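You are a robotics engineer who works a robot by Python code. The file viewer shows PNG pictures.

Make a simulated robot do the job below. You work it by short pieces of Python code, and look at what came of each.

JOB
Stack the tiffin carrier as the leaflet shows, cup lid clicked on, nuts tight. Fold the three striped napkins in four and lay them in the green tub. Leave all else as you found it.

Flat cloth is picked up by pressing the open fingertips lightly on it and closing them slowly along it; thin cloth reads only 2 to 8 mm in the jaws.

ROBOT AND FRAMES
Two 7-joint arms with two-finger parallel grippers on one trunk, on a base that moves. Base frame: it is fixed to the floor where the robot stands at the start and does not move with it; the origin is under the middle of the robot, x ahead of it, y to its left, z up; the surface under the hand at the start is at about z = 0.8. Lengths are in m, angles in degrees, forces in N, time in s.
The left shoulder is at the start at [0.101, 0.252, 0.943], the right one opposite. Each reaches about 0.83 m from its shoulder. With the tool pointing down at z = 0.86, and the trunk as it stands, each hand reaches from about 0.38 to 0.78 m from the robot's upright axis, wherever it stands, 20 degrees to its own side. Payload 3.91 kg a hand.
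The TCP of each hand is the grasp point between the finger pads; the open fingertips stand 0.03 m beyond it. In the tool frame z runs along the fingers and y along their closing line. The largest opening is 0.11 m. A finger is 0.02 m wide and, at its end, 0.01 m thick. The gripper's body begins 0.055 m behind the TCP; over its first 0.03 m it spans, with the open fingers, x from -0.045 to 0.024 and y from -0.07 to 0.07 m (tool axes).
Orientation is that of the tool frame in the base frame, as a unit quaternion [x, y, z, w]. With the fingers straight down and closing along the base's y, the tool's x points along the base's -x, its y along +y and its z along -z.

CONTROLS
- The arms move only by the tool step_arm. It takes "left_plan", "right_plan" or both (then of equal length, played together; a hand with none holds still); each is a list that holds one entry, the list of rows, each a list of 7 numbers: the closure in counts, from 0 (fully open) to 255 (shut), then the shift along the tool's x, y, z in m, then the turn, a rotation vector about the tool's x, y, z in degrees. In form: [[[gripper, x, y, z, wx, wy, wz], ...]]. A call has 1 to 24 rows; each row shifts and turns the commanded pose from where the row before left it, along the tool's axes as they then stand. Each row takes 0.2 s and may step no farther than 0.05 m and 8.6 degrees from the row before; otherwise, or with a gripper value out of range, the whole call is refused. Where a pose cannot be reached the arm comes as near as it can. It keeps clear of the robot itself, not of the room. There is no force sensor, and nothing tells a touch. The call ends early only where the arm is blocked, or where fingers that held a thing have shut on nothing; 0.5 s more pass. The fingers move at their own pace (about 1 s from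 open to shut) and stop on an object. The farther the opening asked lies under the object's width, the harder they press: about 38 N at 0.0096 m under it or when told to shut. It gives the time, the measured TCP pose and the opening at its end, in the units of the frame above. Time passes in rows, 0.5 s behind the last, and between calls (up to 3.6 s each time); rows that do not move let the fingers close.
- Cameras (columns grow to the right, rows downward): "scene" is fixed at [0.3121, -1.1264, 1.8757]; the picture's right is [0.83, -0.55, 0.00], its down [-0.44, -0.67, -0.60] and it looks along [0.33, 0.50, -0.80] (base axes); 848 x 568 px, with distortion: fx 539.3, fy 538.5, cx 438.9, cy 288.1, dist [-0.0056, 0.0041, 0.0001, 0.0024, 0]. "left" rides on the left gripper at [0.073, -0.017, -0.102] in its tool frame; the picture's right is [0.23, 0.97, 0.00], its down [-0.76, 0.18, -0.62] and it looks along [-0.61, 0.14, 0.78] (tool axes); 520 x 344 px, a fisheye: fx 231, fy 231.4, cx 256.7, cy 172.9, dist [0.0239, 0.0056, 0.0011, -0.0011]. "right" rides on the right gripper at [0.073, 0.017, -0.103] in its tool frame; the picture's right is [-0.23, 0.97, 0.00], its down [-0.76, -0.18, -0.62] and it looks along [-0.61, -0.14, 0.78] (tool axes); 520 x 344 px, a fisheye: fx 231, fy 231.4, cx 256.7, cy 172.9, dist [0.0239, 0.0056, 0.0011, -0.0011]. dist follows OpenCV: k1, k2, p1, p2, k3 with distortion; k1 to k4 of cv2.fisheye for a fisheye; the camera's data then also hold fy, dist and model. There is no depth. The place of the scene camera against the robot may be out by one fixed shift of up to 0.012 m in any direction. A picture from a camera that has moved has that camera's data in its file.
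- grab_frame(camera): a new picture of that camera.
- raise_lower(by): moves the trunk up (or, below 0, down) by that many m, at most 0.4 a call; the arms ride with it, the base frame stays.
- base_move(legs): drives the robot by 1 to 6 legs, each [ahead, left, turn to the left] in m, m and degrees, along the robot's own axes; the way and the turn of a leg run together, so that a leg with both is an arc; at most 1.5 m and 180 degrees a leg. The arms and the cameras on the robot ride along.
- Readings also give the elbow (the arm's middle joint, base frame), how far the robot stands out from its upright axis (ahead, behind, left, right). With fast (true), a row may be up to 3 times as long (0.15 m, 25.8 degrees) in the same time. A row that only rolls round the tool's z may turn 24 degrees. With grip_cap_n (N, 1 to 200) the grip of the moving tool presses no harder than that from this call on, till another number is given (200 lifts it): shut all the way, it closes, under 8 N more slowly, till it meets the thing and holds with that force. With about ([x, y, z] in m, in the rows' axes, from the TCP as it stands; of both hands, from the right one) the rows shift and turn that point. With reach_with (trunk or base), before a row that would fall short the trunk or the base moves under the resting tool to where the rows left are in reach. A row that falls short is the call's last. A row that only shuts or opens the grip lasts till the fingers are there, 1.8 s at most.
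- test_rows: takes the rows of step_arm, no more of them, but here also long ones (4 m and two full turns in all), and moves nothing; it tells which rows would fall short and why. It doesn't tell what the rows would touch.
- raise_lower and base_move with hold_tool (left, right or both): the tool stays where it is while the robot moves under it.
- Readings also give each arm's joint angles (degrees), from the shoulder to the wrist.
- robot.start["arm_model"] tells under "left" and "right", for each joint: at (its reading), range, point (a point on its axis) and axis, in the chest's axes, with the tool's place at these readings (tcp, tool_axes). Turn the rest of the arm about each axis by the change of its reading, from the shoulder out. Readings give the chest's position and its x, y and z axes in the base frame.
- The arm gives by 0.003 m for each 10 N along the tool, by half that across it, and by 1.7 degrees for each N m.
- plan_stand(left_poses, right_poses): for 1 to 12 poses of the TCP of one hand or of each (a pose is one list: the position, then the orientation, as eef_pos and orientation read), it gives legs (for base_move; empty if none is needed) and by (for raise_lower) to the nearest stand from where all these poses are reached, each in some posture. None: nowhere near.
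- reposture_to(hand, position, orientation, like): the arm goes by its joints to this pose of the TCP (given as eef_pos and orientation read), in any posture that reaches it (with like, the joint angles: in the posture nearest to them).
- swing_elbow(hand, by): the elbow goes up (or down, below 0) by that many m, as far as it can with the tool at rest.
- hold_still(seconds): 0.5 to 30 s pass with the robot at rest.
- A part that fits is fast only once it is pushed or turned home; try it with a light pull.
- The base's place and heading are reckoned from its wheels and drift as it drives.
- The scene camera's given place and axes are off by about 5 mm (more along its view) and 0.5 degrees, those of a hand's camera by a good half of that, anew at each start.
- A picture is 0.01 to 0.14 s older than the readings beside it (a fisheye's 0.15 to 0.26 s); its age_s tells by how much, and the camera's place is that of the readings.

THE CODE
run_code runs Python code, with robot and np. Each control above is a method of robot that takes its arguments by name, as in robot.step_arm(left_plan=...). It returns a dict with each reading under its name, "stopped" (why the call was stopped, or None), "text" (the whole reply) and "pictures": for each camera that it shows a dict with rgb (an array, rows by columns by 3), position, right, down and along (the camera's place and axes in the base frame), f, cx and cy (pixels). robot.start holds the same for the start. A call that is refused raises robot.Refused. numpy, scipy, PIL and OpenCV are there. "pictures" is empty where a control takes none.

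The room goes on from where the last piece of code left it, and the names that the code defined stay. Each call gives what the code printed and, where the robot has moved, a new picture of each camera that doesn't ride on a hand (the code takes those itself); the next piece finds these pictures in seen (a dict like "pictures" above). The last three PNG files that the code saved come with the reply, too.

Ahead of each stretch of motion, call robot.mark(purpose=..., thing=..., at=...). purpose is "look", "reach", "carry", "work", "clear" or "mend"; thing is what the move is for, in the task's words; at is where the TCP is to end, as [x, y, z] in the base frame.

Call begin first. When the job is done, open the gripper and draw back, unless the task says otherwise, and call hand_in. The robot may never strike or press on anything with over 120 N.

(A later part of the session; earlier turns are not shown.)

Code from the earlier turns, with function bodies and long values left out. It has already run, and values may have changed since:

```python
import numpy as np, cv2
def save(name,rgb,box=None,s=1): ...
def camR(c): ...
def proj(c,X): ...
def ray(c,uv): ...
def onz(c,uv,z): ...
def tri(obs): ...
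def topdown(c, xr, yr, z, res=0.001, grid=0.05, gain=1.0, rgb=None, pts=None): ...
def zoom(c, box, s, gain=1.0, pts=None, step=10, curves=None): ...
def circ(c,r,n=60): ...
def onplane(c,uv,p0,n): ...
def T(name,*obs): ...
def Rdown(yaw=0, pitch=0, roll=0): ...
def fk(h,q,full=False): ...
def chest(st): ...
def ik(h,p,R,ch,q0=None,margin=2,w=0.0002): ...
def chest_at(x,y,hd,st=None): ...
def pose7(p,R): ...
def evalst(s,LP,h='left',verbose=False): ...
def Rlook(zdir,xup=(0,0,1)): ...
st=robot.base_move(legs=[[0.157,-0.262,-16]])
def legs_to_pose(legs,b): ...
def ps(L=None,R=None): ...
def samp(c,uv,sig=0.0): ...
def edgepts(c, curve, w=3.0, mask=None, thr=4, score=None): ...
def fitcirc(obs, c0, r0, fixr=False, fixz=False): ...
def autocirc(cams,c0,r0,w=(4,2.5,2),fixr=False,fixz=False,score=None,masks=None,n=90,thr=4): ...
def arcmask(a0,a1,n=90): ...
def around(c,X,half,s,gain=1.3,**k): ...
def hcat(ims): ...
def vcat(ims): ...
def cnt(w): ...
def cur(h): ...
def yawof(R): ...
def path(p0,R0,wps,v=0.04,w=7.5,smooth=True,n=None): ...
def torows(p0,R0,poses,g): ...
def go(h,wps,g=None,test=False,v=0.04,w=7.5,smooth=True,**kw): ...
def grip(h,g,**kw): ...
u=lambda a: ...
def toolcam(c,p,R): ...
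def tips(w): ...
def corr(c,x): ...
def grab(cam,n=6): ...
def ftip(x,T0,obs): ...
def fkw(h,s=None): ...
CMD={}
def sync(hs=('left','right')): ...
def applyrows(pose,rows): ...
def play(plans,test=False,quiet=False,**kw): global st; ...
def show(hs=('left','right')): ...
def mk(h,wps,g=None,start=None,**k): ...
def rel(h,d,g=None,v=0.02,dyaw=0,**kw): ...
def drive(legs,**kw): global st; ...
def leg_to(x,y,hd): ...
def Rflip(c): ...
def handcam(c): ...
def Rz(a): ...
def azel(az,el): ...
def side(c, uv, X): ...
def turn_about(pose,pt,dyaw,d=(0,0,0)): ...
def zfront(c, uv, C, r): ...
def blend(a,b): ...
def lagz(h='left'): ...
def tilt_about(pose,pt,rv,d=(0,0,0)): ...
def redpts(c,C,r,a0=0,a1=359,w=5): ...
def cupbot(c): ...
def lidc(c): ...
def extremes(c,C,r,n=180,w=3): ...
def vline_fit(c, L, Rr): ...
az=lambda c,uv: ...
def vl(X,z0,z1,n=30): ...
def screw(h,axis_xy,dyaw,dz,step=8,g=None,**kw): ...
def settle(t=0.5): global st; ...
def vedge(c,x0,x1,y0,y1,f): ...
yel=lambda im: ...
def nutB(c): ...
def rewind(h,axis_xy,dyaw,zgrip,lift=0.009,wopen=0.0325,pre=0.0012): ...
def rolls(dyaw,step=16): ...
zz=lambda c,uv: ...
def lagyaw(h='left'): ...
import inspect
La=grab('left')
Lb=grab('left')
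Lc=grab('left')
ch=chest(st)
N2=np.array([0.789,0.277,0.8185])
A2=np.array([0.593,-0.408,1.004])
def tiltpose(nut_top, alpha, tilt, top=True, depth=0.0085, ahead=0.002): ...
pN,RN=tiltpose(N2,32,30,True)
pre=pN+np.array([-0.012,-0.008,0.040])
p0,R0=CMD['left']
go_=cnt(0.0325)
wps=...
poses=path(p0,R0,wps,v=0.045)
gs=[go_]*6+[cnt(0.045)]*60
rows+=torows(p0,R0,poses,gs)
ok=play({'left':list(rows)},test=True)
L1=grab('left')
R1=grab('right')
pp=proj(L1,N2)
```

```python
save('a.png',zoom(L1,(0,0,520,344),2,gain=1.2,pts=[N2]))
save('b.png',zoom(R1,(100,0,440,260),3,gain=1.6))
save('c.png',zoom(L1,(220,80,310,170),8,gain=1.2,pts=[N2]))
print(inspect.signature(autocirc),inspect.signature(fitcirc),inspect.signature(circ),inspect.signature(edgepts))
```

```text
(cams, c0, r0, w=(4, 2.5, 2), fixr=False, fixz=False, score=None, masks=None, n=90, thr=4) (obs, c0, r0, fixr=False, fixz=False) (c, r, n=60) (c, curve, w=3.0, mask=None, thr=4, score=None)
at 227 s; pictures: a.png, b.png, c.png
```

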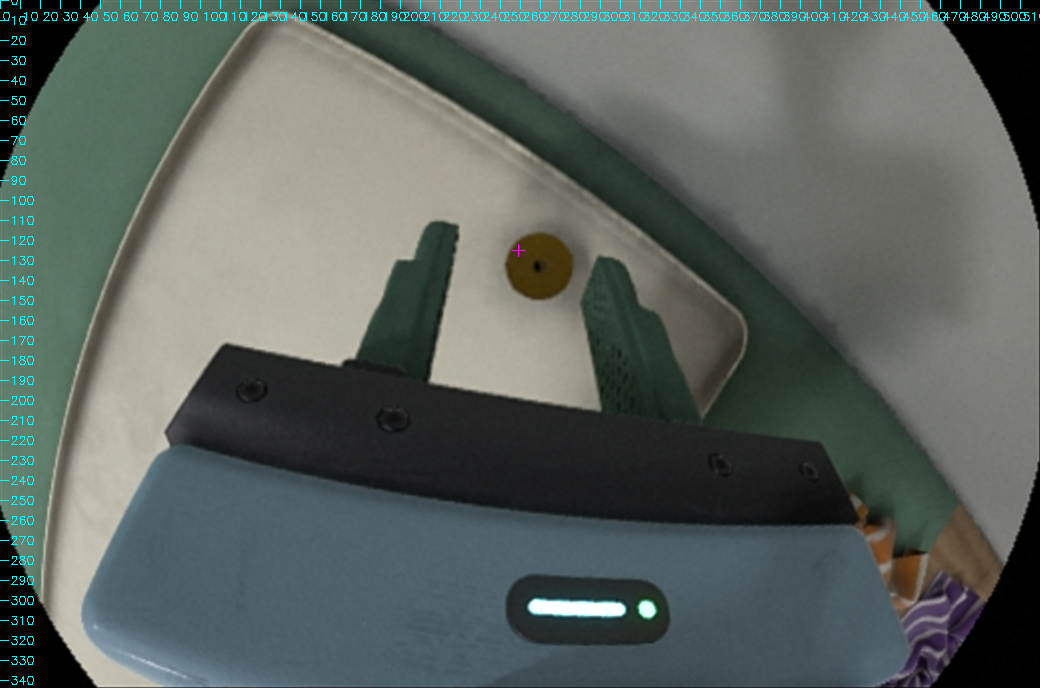

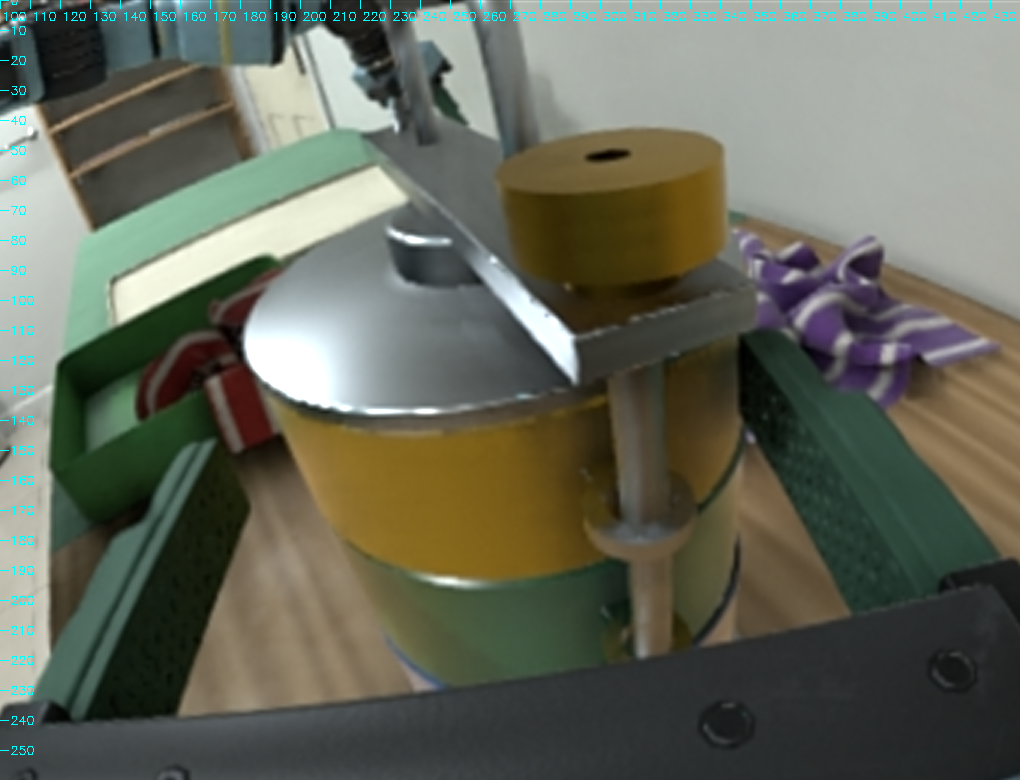

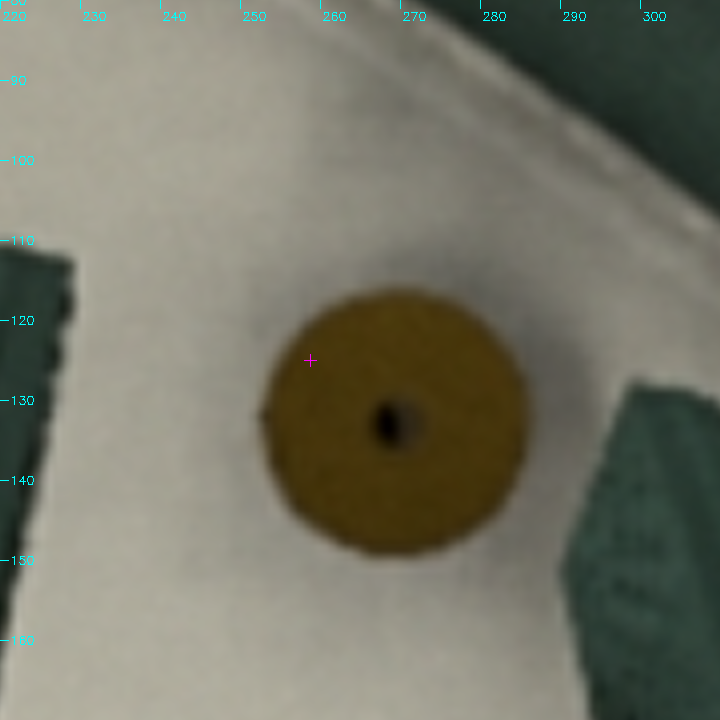

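```python
n2=onz(L1,(269.5,132.8),0.8185); print(n2)
print(autocirc([L1],n2,0.0137,fixz=True))
print(autocirc([L1],n2,0.01375,fixr=True))
# nut 1 reference diameter from picture Lc
print(autocirc([La],onz(La,(261.5,138.5),1.0055),0.0137,fixz=True))
```

```text
[0.79048962 0.26601481 0.8185    ]
(array([0.79051303, 0.26581806, 0.8185    ]), np.float64(0.014133623816984828), 0.014297471340740709)
(array([0.78987108, 0.26639196, 0.82351856]), 0.01375, 0.028163783648220756)
(array([ 0.57459428, -0.54624128,  1.0055    ]), np.float64(0.014143912075817822), 0.30734616914782426)
at 227 s; pictures: none, as the robot has not moved
```

```python
n2=np.array([0.7905,0.2659,0.8185])
pN,RN=tiltpose(n2,32,30,True,depth=0.0095,ahead=0.003)
lag=cur('left')[0]-CMD['left'][0]
robot.mark(purpose="reach",thing="nut",at=[float(x) for x in pN])
go('left',[(pN-lag+[0,0,0.018],RN,0.015),(pN-lag,RN,0.008)],cnt(0.042))
settle(); L2=grab('left')
print(autocirc([L2],n2,0.01413,fixz=True)); print(autocirc([L2],n2,0.01413,fixr=True))
save('c.png',zoom(L2,(190,80,330,200),6,gain=1.3,pts=[n2]))
```

```text
left [0.7823 0.26   0.8414] yaw -148.0 z [ 0.426  0.265 -0.865] w 0.0414 | lag mm [0.6 1.2 1.2] deg [ 0.  -0.2 -0. ] | q [110.6, 73.6, -104.7, 46.4, 86.9, -46.0, -145.5] elb [0.4109, 0.1469, 1.0919]
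(array([0.79026593, 0.26613732, 0.8185    ]), np.float64(0.014056539529145902), 0.029532802462403685)
(array([0.790324  , 0.26605349, 0.81772641]), 0.01413, 0.029532781300016204)
at 229 s; pictures: scene, c.png
```

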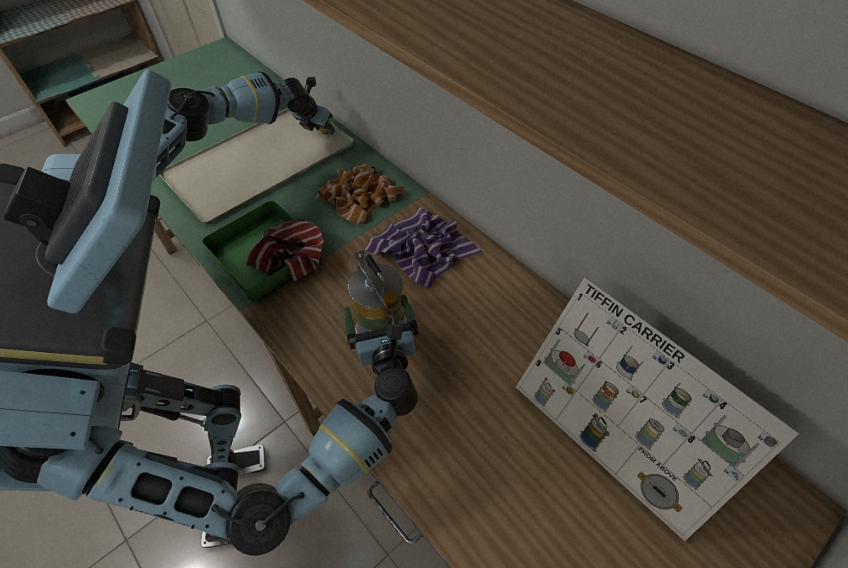

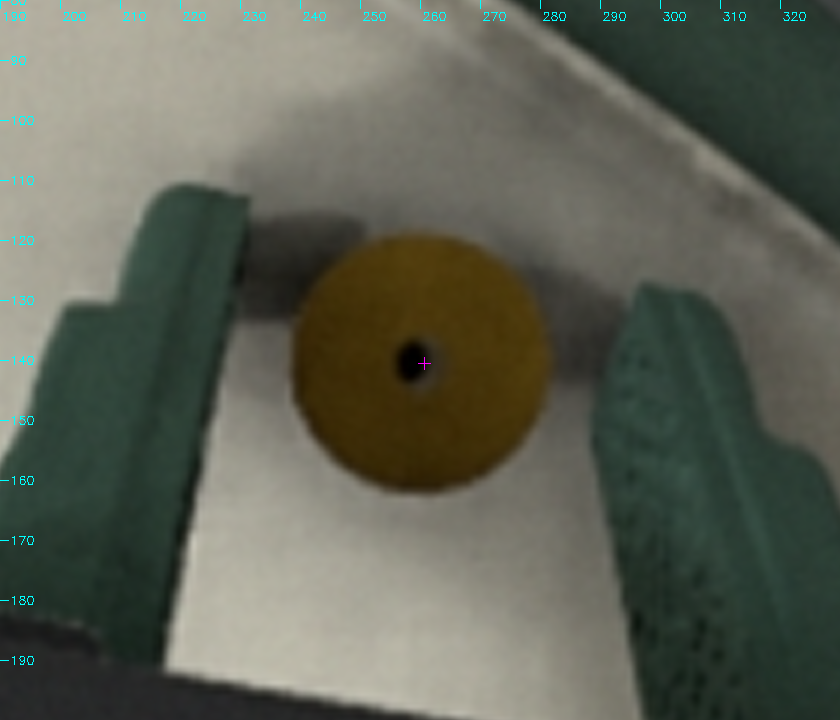

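```python
gc=cnt(0.012)
grip('left',gc); settle(); L3=grab('left')
c3,r3,_=autocirc([L3],n2,0.0141,fixz=True); print(c3,r3)
p,R=cur('left'); NUT=R.inv().apply(c3-p); NAX=R.inv().apply([0,0,1]); print('nut in tool',NUT,NAX)
save('c.png',zoom(L3,(190,80,330,200),6,gain=1.3,pts=[c3]))
al=-55
RA=Rdown(al+180,-30)
preA=A2+np.array([-0.002,0,0])-0.027*np.array([*u(al)[:2],0])+[0,0,0.016+0.028]-RA.apply(NUT)
p0,R0=CMD['left']
wps=[(p0+[-0.003,-0.002,0.03],R0,0.015),([0.73,0.15,0.97],Rdown(205,-30)),([0.63,-0.15,1.09],Rdown(165,-30)),(preA+[0,0.04,0.02],RA),(preA,RA,0.02)]
rows=mk('left',wps,gc,v=0.045)
print(preA); ok=play({'left':list(rows)},test=True)
```

```text
left [0.7815 0.2606 0.8414] yaw -148.0 z [ 0.426  0.267 -0.865] w 0.027 | lag mm [-0.2  1.8  1.2] deg [ 0.1 -0.1 -0. ] | q [110.6, 73.8, -104.7, 46.7, 86.8, -46.0, -145.4] elb [0.4111, 0.1481, 1.0919]
[0.79009485 0.26643813 0.8185    ] 0.01408080613053523
nut in tool [-0.00253064 -0.00038226  0.02501629] [ 5.02492937e-01 -6.32237721e-04 -8.64581082e-01]
[ 0.56928298 -0.37765133  1.07093006]
23 rows: every row is in reach
at 230 s; pictures: scene, c.png
```

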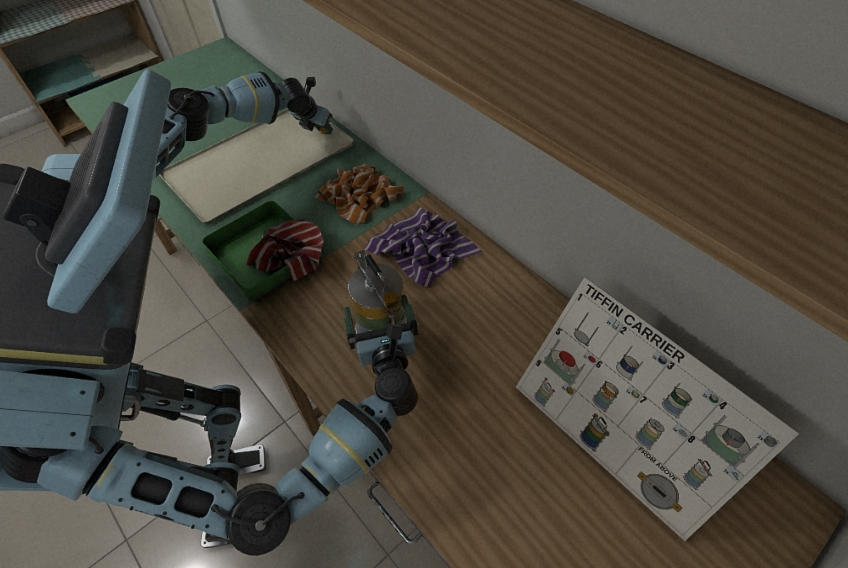

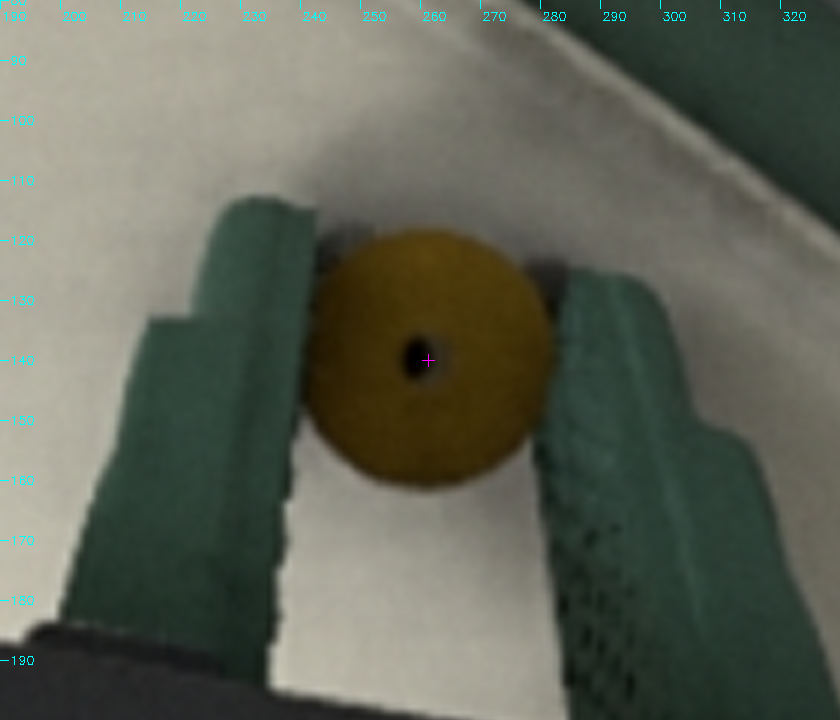

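```python
robot.mark(purpose="carry",thing="nut",at=[0.586,-0.400,1.032])
play({'left':rows}); settle(); show()
L4=grab('left'); R4=grab('right')
p,R=cur('left'); nt=p+R.apply(NUT)
save('a.png',zoom(L4,(190,50,330,180),7,gain=1.3,pts=[nt,A2,A2-[0,0,0.012]]))
save('b.png',zoom(R4,(180,0,300,80),8,gain=1.6,pts=[nt,A2]))
```

```text
left [ 0.5709 -0.3775  1.0716] yaw 125.2 z [ 0.285 -0.407 -0.868] w 0.027 | lag mm [1.6 0.2 0.7] deg [0.1 0.2 0.2] | q [134.3, 44.1, -88.1, 111.5, 87.5, -73.7, -142.5] elb [0.493, 0.004, 1.1879]
left [ 0.5703 -0.377   1.0714] yaw 125.2 z [ 0.285 -0.407 -0.868] w 0.027 | lag mm [1.  0.7 0.5] deg [0.1 0.2 0.2] | q [134.2, 44.2, -88.1, 111.7, 87.5, -73.7, -142.4] elb [0.4929, 0.005, 1.1868]
right [ 0.551  -0.5243  0.9479] yaw -107.3 z [ 0.313  0.947 -0.071] w 0.1098 | lag mm [ 0.3 -0.8  0.5] deg [-0.1 -0.1 -0.3] | q [83.6, 24.8, -57.8, 74.8, 137.1, -55.6, 99.1] elb [0.19, -0.769, 0.9501]
at 235 s; pictures: scene, a.png, b.png
```

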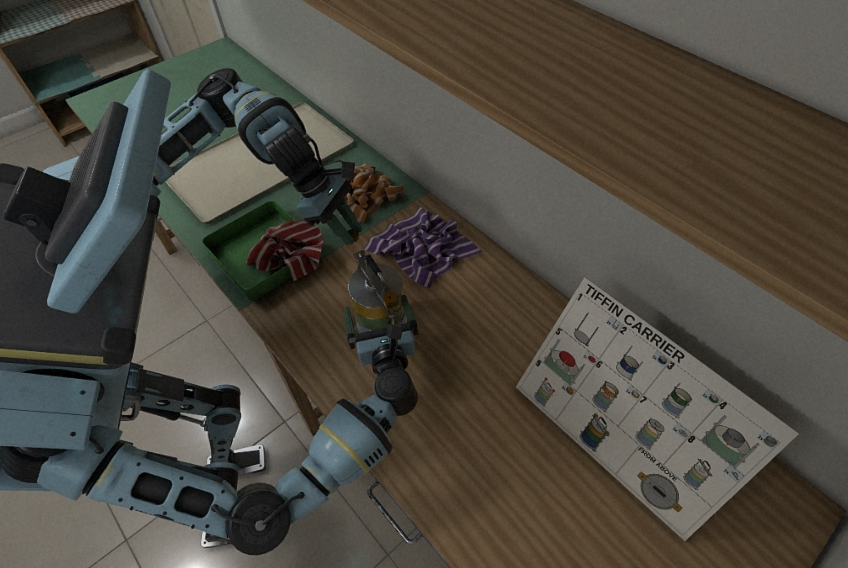

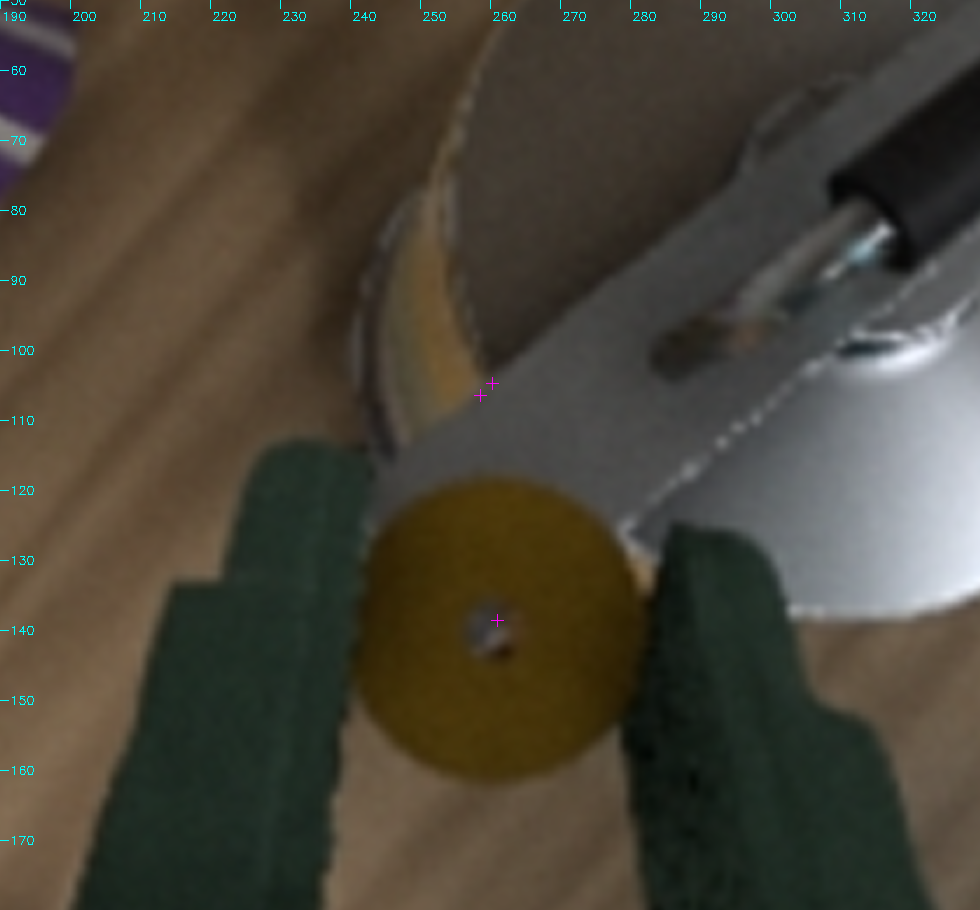

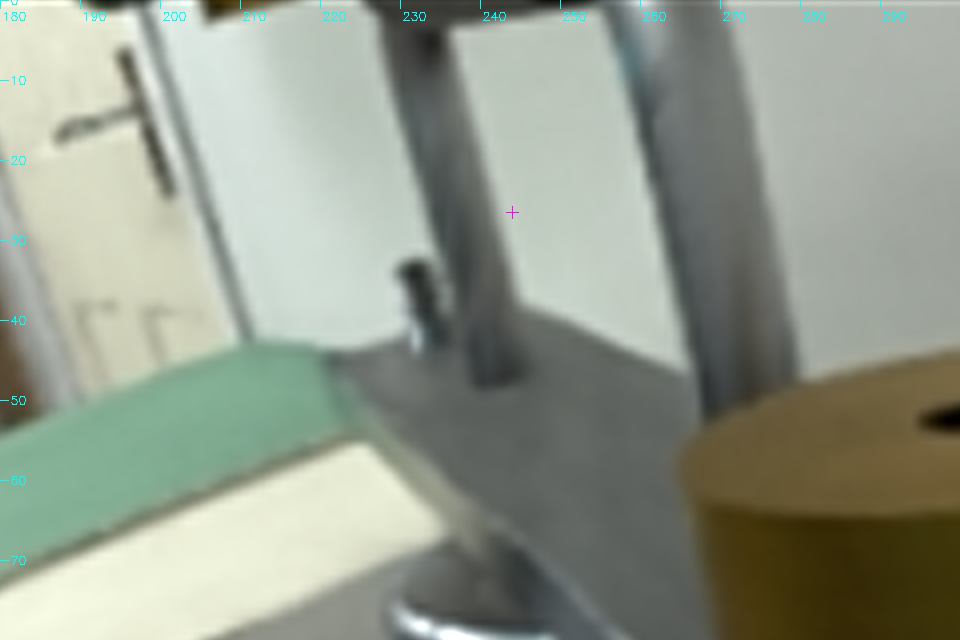

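```python
save('a.png',hcat([zoom(Lc,(60,85,130,130),10,gain=1.0),zoom(Lb,(60,10,130,70),10,gain=1.0)]))
save('b.png',zoom(L4,(235,60,325,140),11,gain=2.0))
save('c.png',zoom(L4,(200,0,440,160),5,gain=1.6))
```

```text
at 235 s; pictures: a.png, b.png, c.png
```

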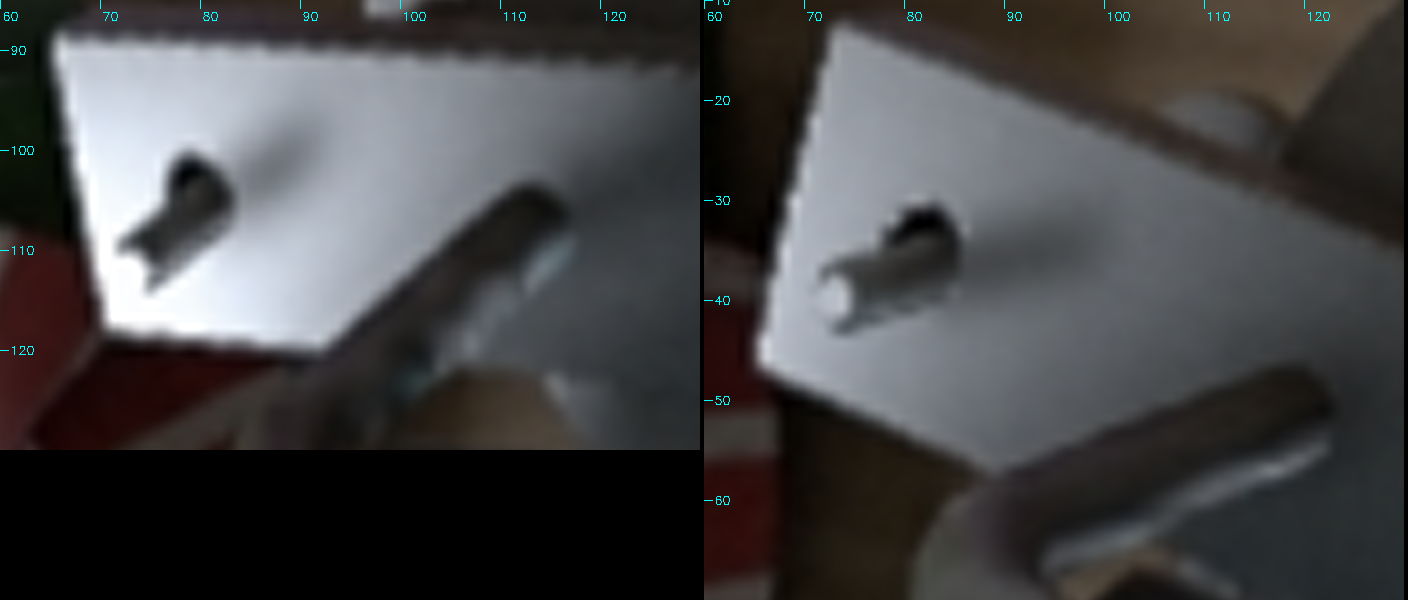

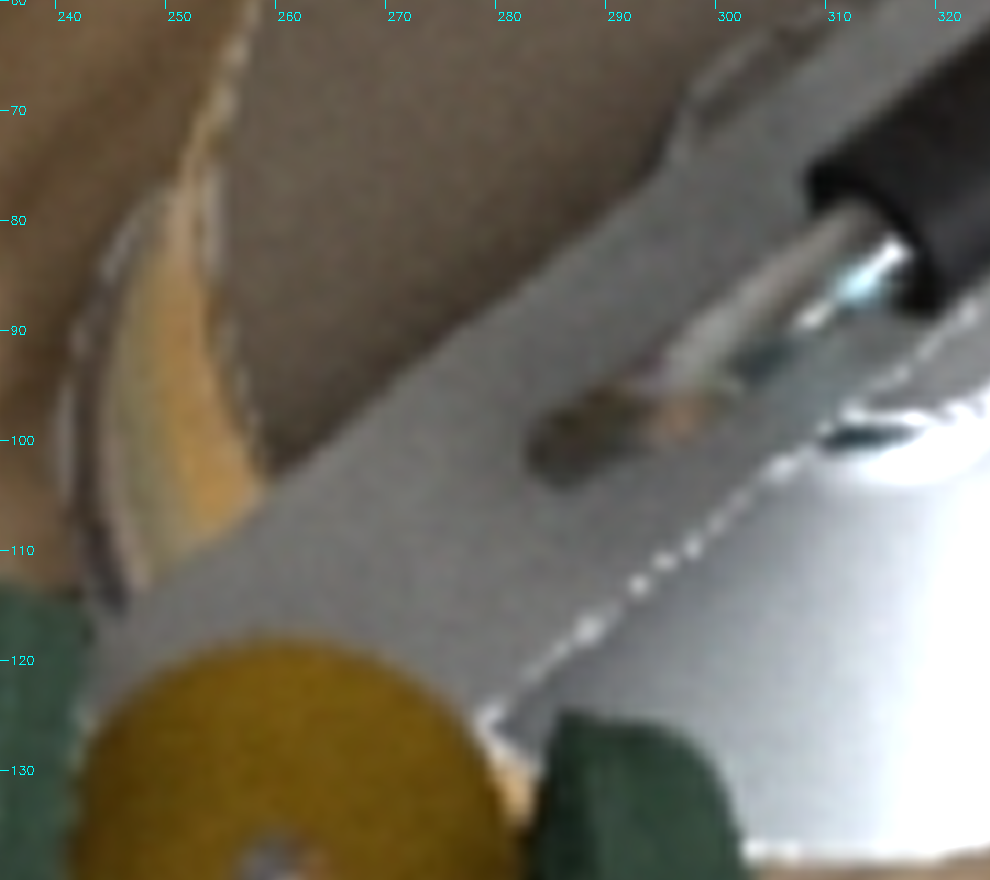

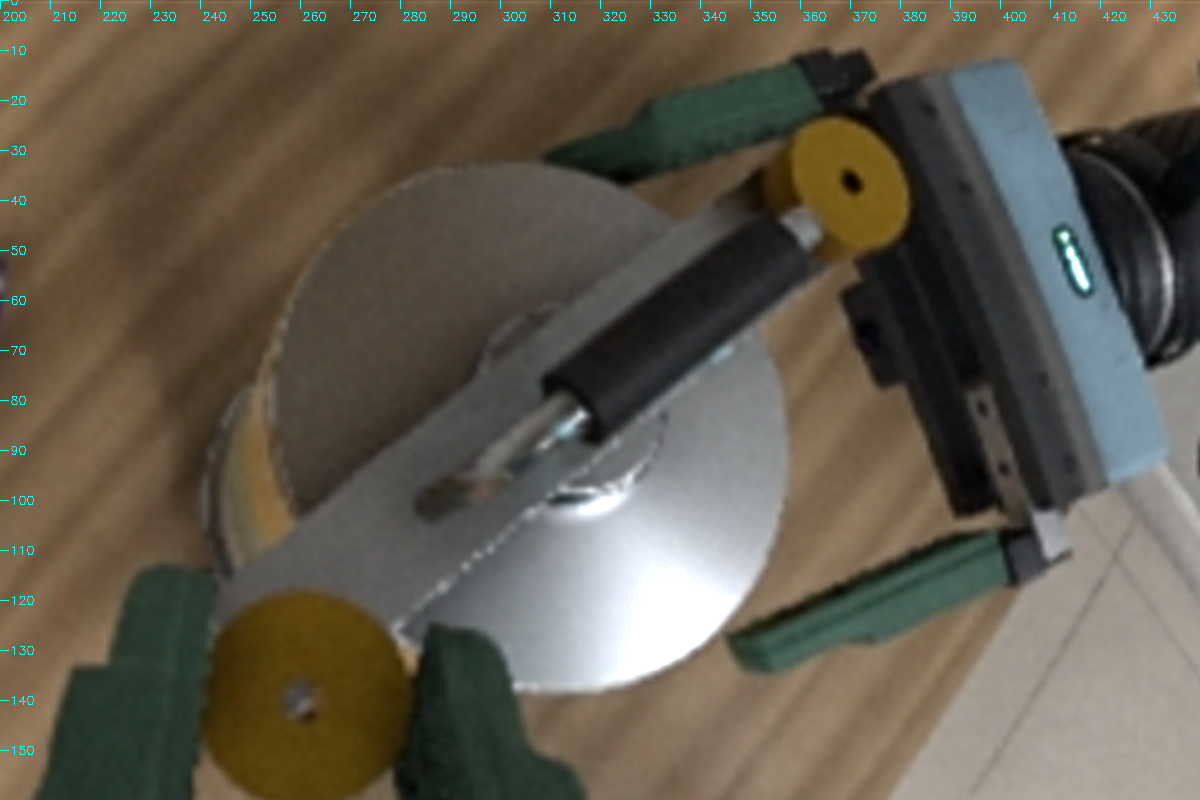

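```python
zb=0.9905
def barframe(c,leg,nut1):
    l=onz(c,leg,zb); b=onz(c,nut1,1.0055); e=(b-l)*[1,1,0]; d=np.linalg.norm(e); e/=d
    return l,e,np.array([-e[1],e[0],0]),d
offs=[]
for c,leg,n1,sb,tp in [(Lc,(113.3,107.2),(261.3,139.6),(80,105.3),(72.8,112)),(Lb,(119.3,50.7),(262.3,136),(82.5,35.8),(73,40))]:
    l,e,f,d=barframe(c,leg,n1); s=onz(c,sb,zb)
    o=[(s-l)@e,(s-l)@f]; offs.append(o)
    print('d',d,'off',o,'tip',[np.round([(onz(c,tp,z)-l)@e,(onz(c,tp,z)-l)@f],4) for z in(1.001,1.003,1.005)])
l,e,f,d=barframe(L4,(286.3,101),(370,36)); o=np.mean(offs,0); SA=l+o[0]*e+o[1]*f
print(d,'stud A',SA,proj(L4,SA),proj(L4,SA+[0,0,0.013]),np.degrees(np.arctan2(e[1],e[0])))
cn,rn,res=autocirc([L4],nt,0.01408,fixr=True); print('nut',cn,res,'pred',nt, 'cam',L4['position'])
print(onz(L4,(260.7,140),nt[2]))
```

```text
d 0.11138627500981249 off [np.float64(-0.03302213290032528), np.float64(-0.0011100040526652438)] tip [array([-0.0325, -0.0018]), array([-0.0305, -0.0006]), array([-0.0286,  0.0005])]
d 0.11056697091317562 off [np.float64(-0.03278383960884219), np.float64(-0.0012392447780320368)] tip [array([-0.0323, -0.0021]), array([-0.0308, -0.0012]), array([-0.0292, -0.0003])]
0.10959625170614494 stud A [ 0.58026552 -0.3975702   0.9905    ] [259.74204199 124.92602749] [261.67430821 124.27579072] -92.94528565776987
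nut [ 0.57569859 -0.38455951  1.0476604 ] 0.18696359889826317 pred [ 0.57648256 -0.38516672  1.04843381] cam [ 0.59155027 -0.37283429  1.19614885]
[ 0.57598205 -0.38440346  1.04843381]
at 235 s; pictures: none, as the robot has not moved
```

```python
nutp=np.array([0.5758,-0.3845,1.048])
d=np.array([SA[0]-nutp[0],SA[1]-nutp[1]+0.0003,1.0215-nutp[2]])
p0,R0=CMD['left']
go('left',[(p0+d*[1,1,0.5],R0,0.01),(p0+d,R0,0.007)],gc); settle(); show()
L5=grab('left'); R5=grab('right')
p,R=cur('left'); nt=p+R.apply(NUT)
save('a.png',zoom(L5,(230,90,320,170),11,gain=2.0,pts=[SA+[0,0,0.0105]]))
save('b.png',zoom(R5,(200,0,290,70),10,gain=1.6))
```

```text
left [ 0.5747 -0.3892  1.0448] yaw 125.0 z [ 0.29  -0.41  -0.865] w 0.027 | lag mm [1.  1.2 0.4] deg [-0.  -0.2  0. ] | q [131.3, 42.8, -89.4, 111.2, 83.5, -71.2, -141.1] elb [0.498, -0.0049, 1.1752]
left [ 0.5748 -0.3891  1.0448] yaw 125.0 z [ 0.29  -0.41  -0.865] w 0.027 | lag mm [1.1 1.3 0.4] deg [-0.  -0.2  0. ] | q [131.3, 42.8, -89.4, 111.2, 83.5, -71.2, -141.1] elb [0.498, -0.0049, 1.1752]
right [ 0.551  -0.5243  0.9479] yaw -107.3 z [ 0.313  0.947 -0.071] w 0.1098 | lag mm [ 0.3 -0.8  0.5] deg [-0.1 -0.1 -0.3] | q [83.6, 24.8, -57.8, 74.8, 137.1, -55.6, 99.1] elb [0.19, -0.769, 0.9501]
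at 238 s; pictures: scene, a.png, b.png
```

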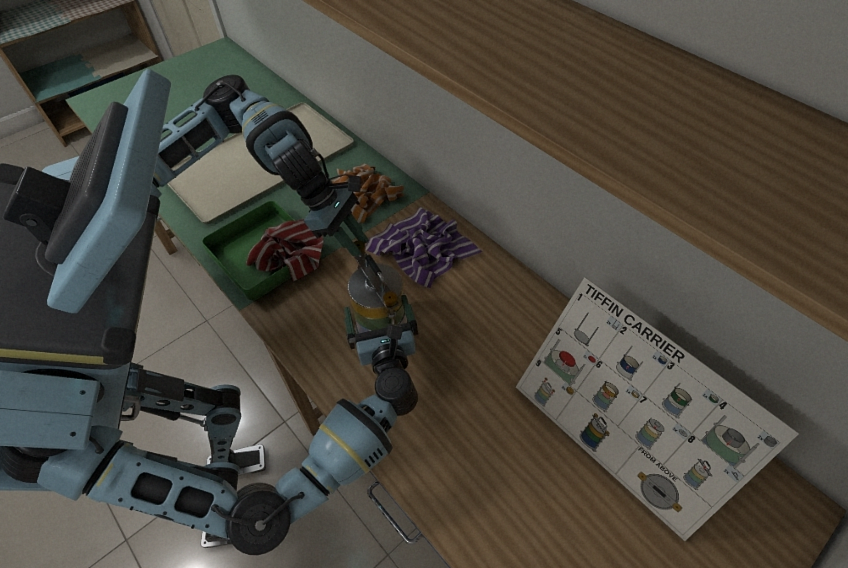

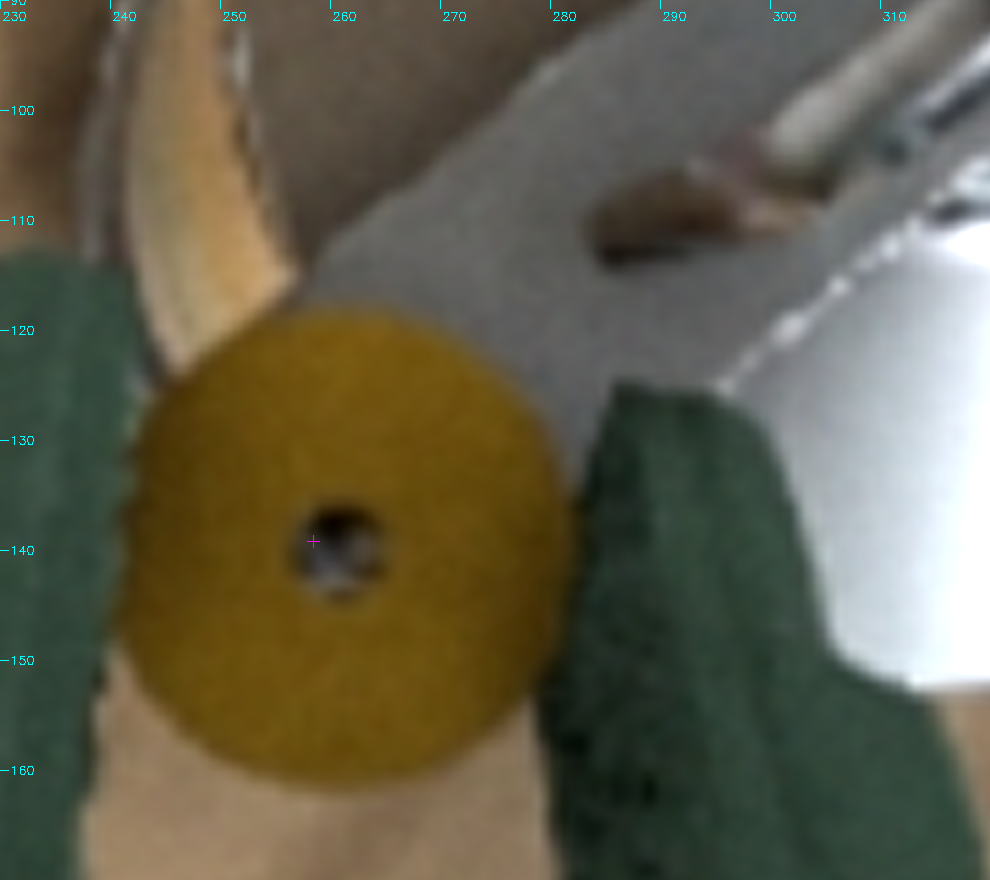

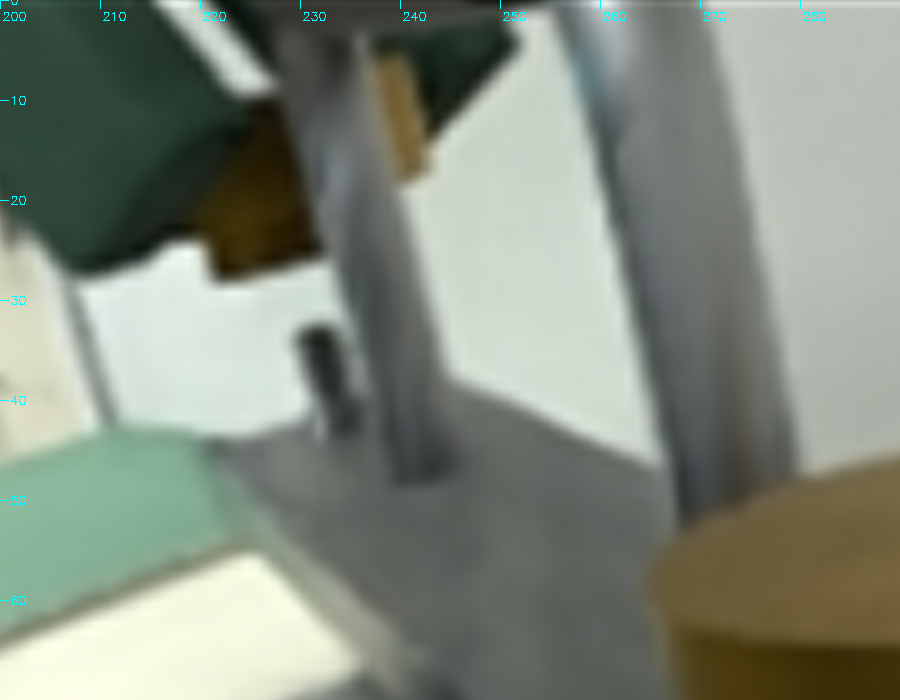

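```python
l5=onz(L5,(287.3,110.8),zb-0.001); S5=l5+o[0]*e+o[1]*f
n5=onz(L5,(260.7,140),L5['position'][2]-(L4['position'][2]-1.048))
print(S5,n5,(S5-n5)*1000)
save('a.png',zoom(L5,(250,130,272,150),40,gain=2.5,pts=[S5+[0,0,0.0105],n5,n5-[0,0,0.016]],curves=[circ(S5+[0,0,0.0105],0.0025),circ(n5-[0,0,0.016],0.003)]))
```

```text
[ 0.58041837 -0.39804689  0.9895    ] [ 0.58074348 -0.39667717  1.02168299] [ -0.32511033  -1.36971413 -32.18299496]
at 238 s; pictures: a.png
```

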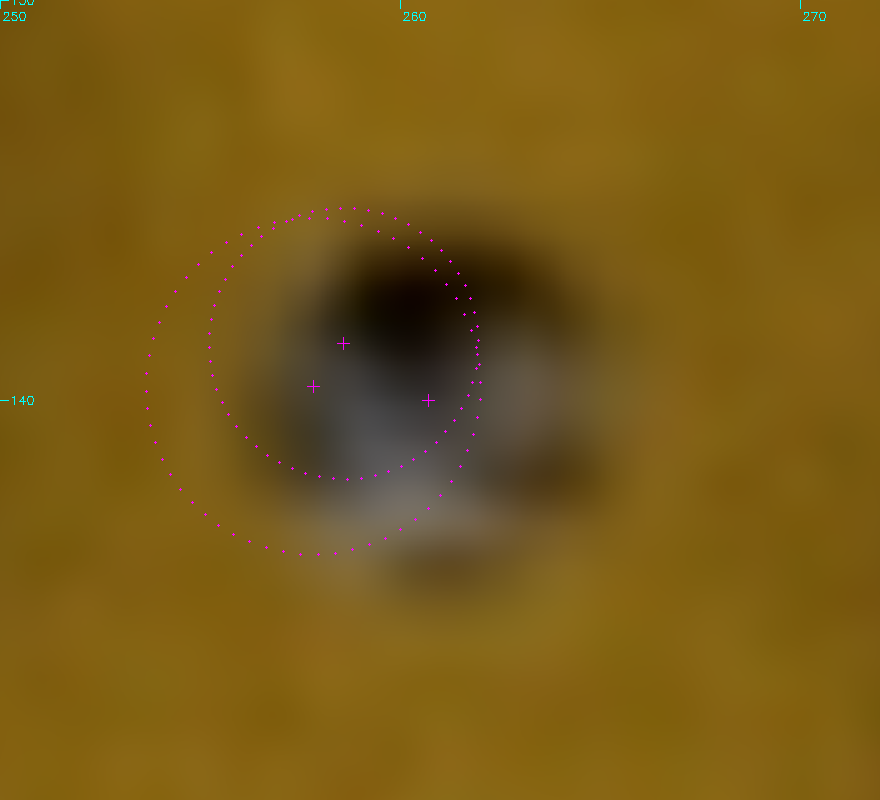

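```python
p0,R0=CMD['left']
go('left',[(p0+[0.0002,-0.0008,-0.003],R0,0.003),(p0+[0.0002,-0.0008,-0.0105],R0,0.003)],gc); settle(); show(['left'])
R6=grab('right'); L6=grab('left')
save('b.png',hcat([zoom(R6,(200,0,270,60),10,gain=1.6),zoom(L6,(235,105,305,165),10,gain=2.0)]))
```

```text
left [ 0.5755 -0.3896  1.0387] yaw 125.0 z [ 0.297 -0.415 -0.86 ] w 0.027 | lag mm [1.6 1.6 4.8] deg [-0.4 -0.6  0.1] | q [130.4, 43.0, -89.6, 111.6, 82.2, -70.4, -140.7] elb [0.4989, -0.0039, 1.1708]
left [ 0.5754 -0.3895  1.0387] yaw 125.0 z [ 0.297 -0.415 -0.86 ] w 0.027 | lag mm [1.5 1.7 4.8] deg [-0.4 -0.6  0.1] | q [130.4, 43.0, -89.6, 111.7, 82.2, -70.4, -140.7] elb [0.4989, -0.0039, 1.1708]
at 239 s; pictures: scene, b.png
```

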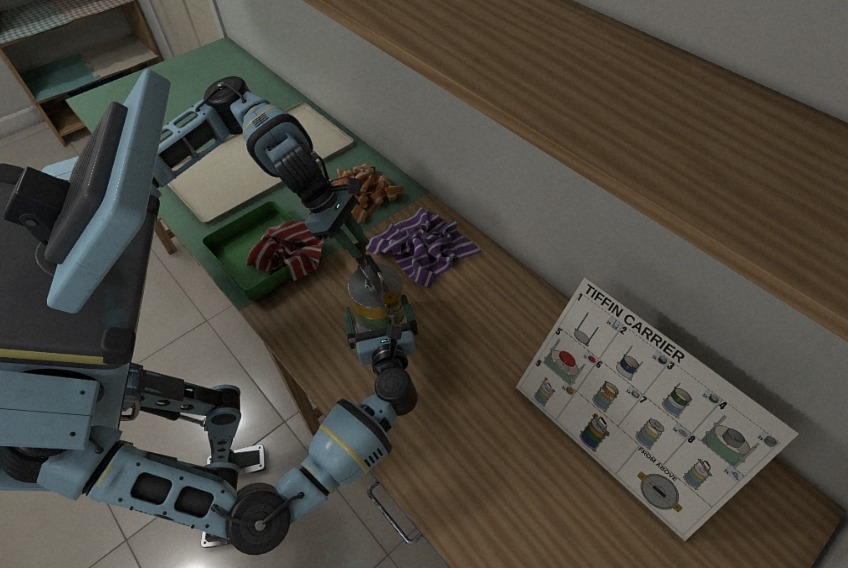

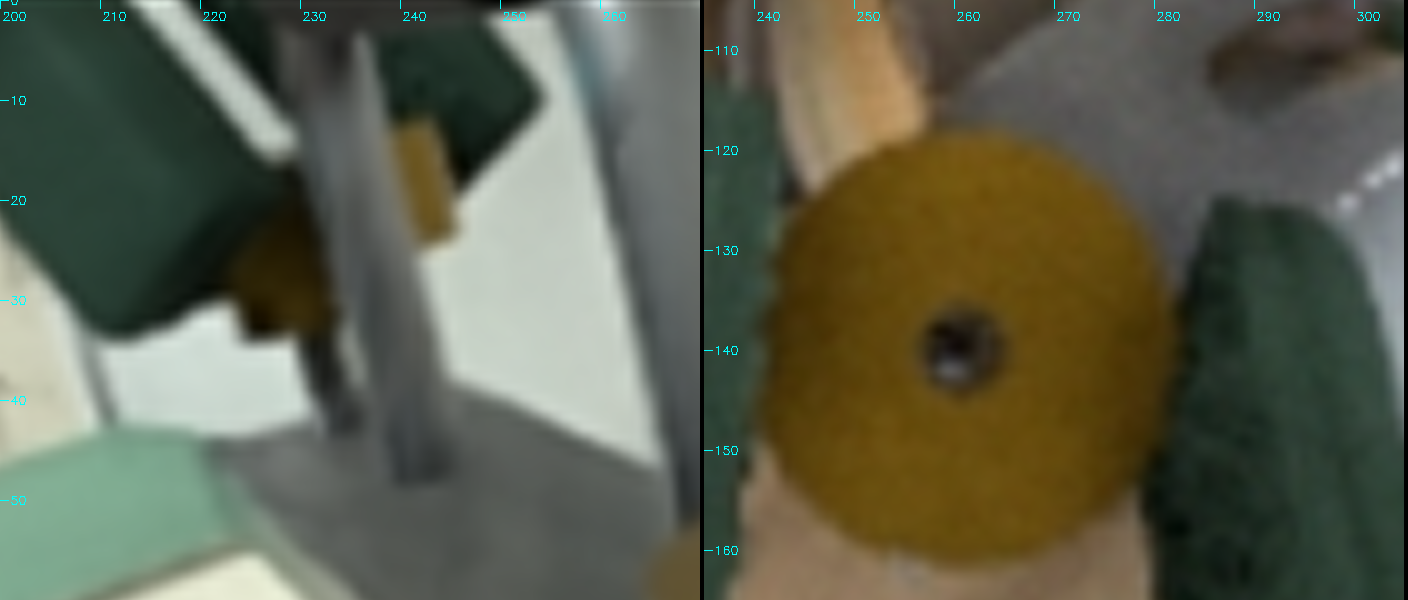

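```python
p0,R0=CMD['left']
robot.mark(purpose="mend",thing="nut",at=[0.574,-0.388,1.039])
go('left',[(p0+[0,0,0.004],R0,0.003),(p0+[-0.0008,0.0017,0.005],R0,0.003)],gc,smooth=False); settle(); show(['left'])
R7=grab('right',10); L7=grab('left',10)
n7=onz(L7,(260.7,140),L7['position'][2]-(L4['position'][2]-1.048))
save('b.png',hcat([zoom(R7,(200,0,270,60),10,gain=1.6),zoom(L7,(250,130,272,150),30,gain=2.5,curves=[circ(n7-[0,0,0.016],0.003)]),zoom(L6,(250,130,272,150),30,gain=2.5)]))
```

```text
left [ 0.5748 -0.3884  1.0393] yaw 124.9 z [ 0.289 -0.412 -0.864] w 0.027 | lag mm [1.7 1.1 0.4] deg [-0.1 -0.1 -0. ] | q [130.6, 43.0, -89.5, 111.6, 82.8, -70.9, -141.0] elb [0.499, -0.0039, 1.172]
left [ 0.5749 -0.3884  1.0396] yaw 124.9 z [ 0.289 -0.412 -0.864] w 0.027 | lag mm [1.8 1.1 0.7] deg [-0.1 -0.1 -0. ] | q [130.6, 43.0, -89.4, 111.5, 82.8, -70.9, -141.0] elb [0.499, -0.0039, 1.172]
at 241 s; pictures: scene
```

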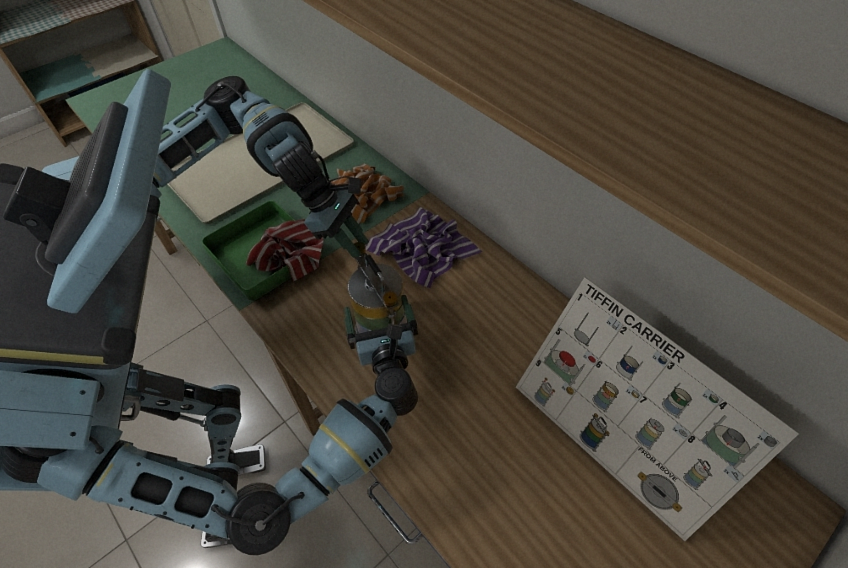

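```python
save('b.png',hcat([zoom(R7,(200,0,270,60),10,gain=1.6),zoom(L7,(250,130,272,150),20,gain=2.5,curves=[circ(n7-[0,0,0.016],0.003)]),zoom(L6,(250,130,272,150),20,gain=2.5)]))
print(n7)
```

```text
[ 0.58087517 -0.39610739  1.01638226]
at 241 s; pictures: b.png
```

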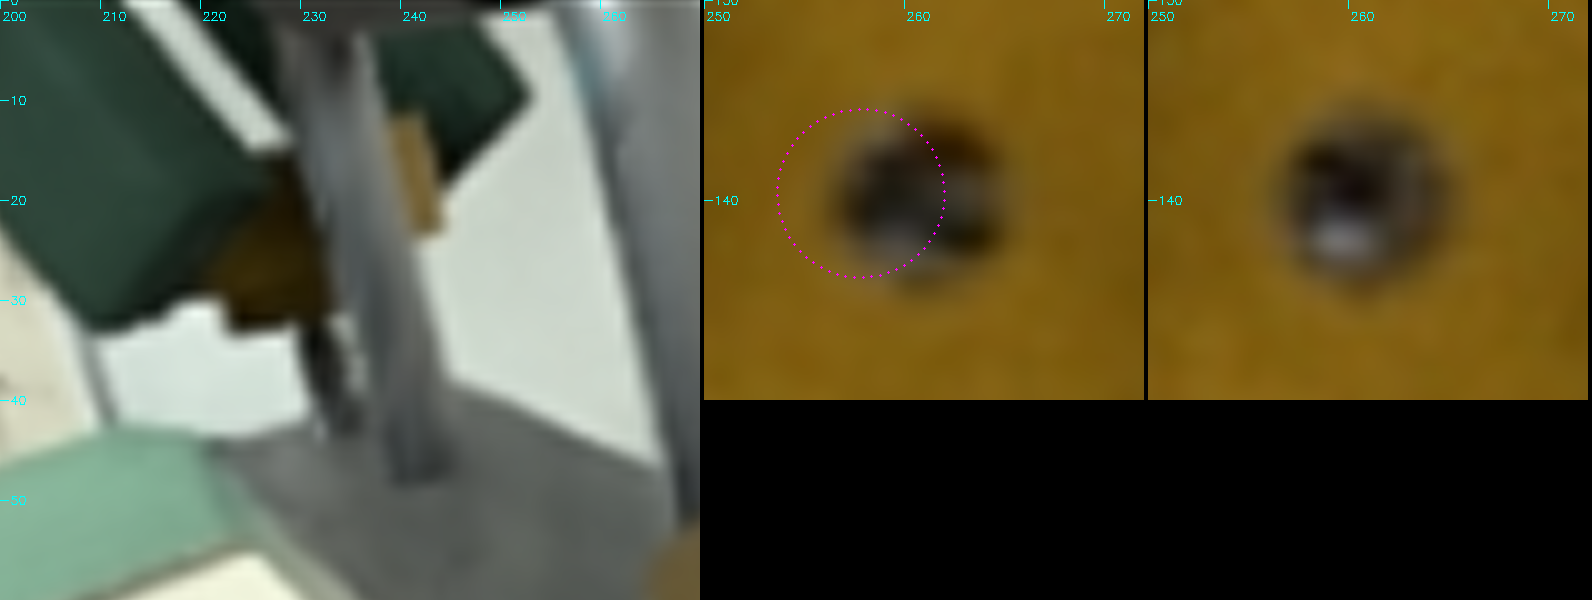

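```python
p0,R0=CMD['left']
robot.mark(purpose="carry",thing="nut",at=[0.575,-0.388,1.031])
go('left',[(p0+[0.0002,0.0002,-0.004],R0,0.002)],gc,smooth=False); settle(); show(['left'])
R8=grab('right',10); L8=grab('left',10)
save('b.png',hcat([zoom(R8,(200,0,270,60),10,gain=1.6),zoom(L8,(250,130,272,150),20,gain=2.5)]))
```

```text
left [ 0.5745 -0.3883  1.0387] yaw 125.0 z [ 0.292 -0.413 -0.863] w 0.027 | lag mm [1.2 1.  3.8] deg [-0.3 -0.3  0.1] | q [130.4, 43.1, -89.4, 111.8, 82.4, -70.7, -140.8] elb [0.4991, -0.003, 1.1708]
left [ 0.5745 -0.3883  1.0387] yaw 125.0 z [ 0.294 -0.414 -0.862] w 0.027 | lag mm [1.2 1.  3.8] deg [-0.3 -0.4  0.1] | q [130.4, 43.2, -89.4, 111.9, 82.4, -70.7, -140.7] elb [0.4991, -0.003, 1.1708]
at 242 s; pictures: scene, b.png
```

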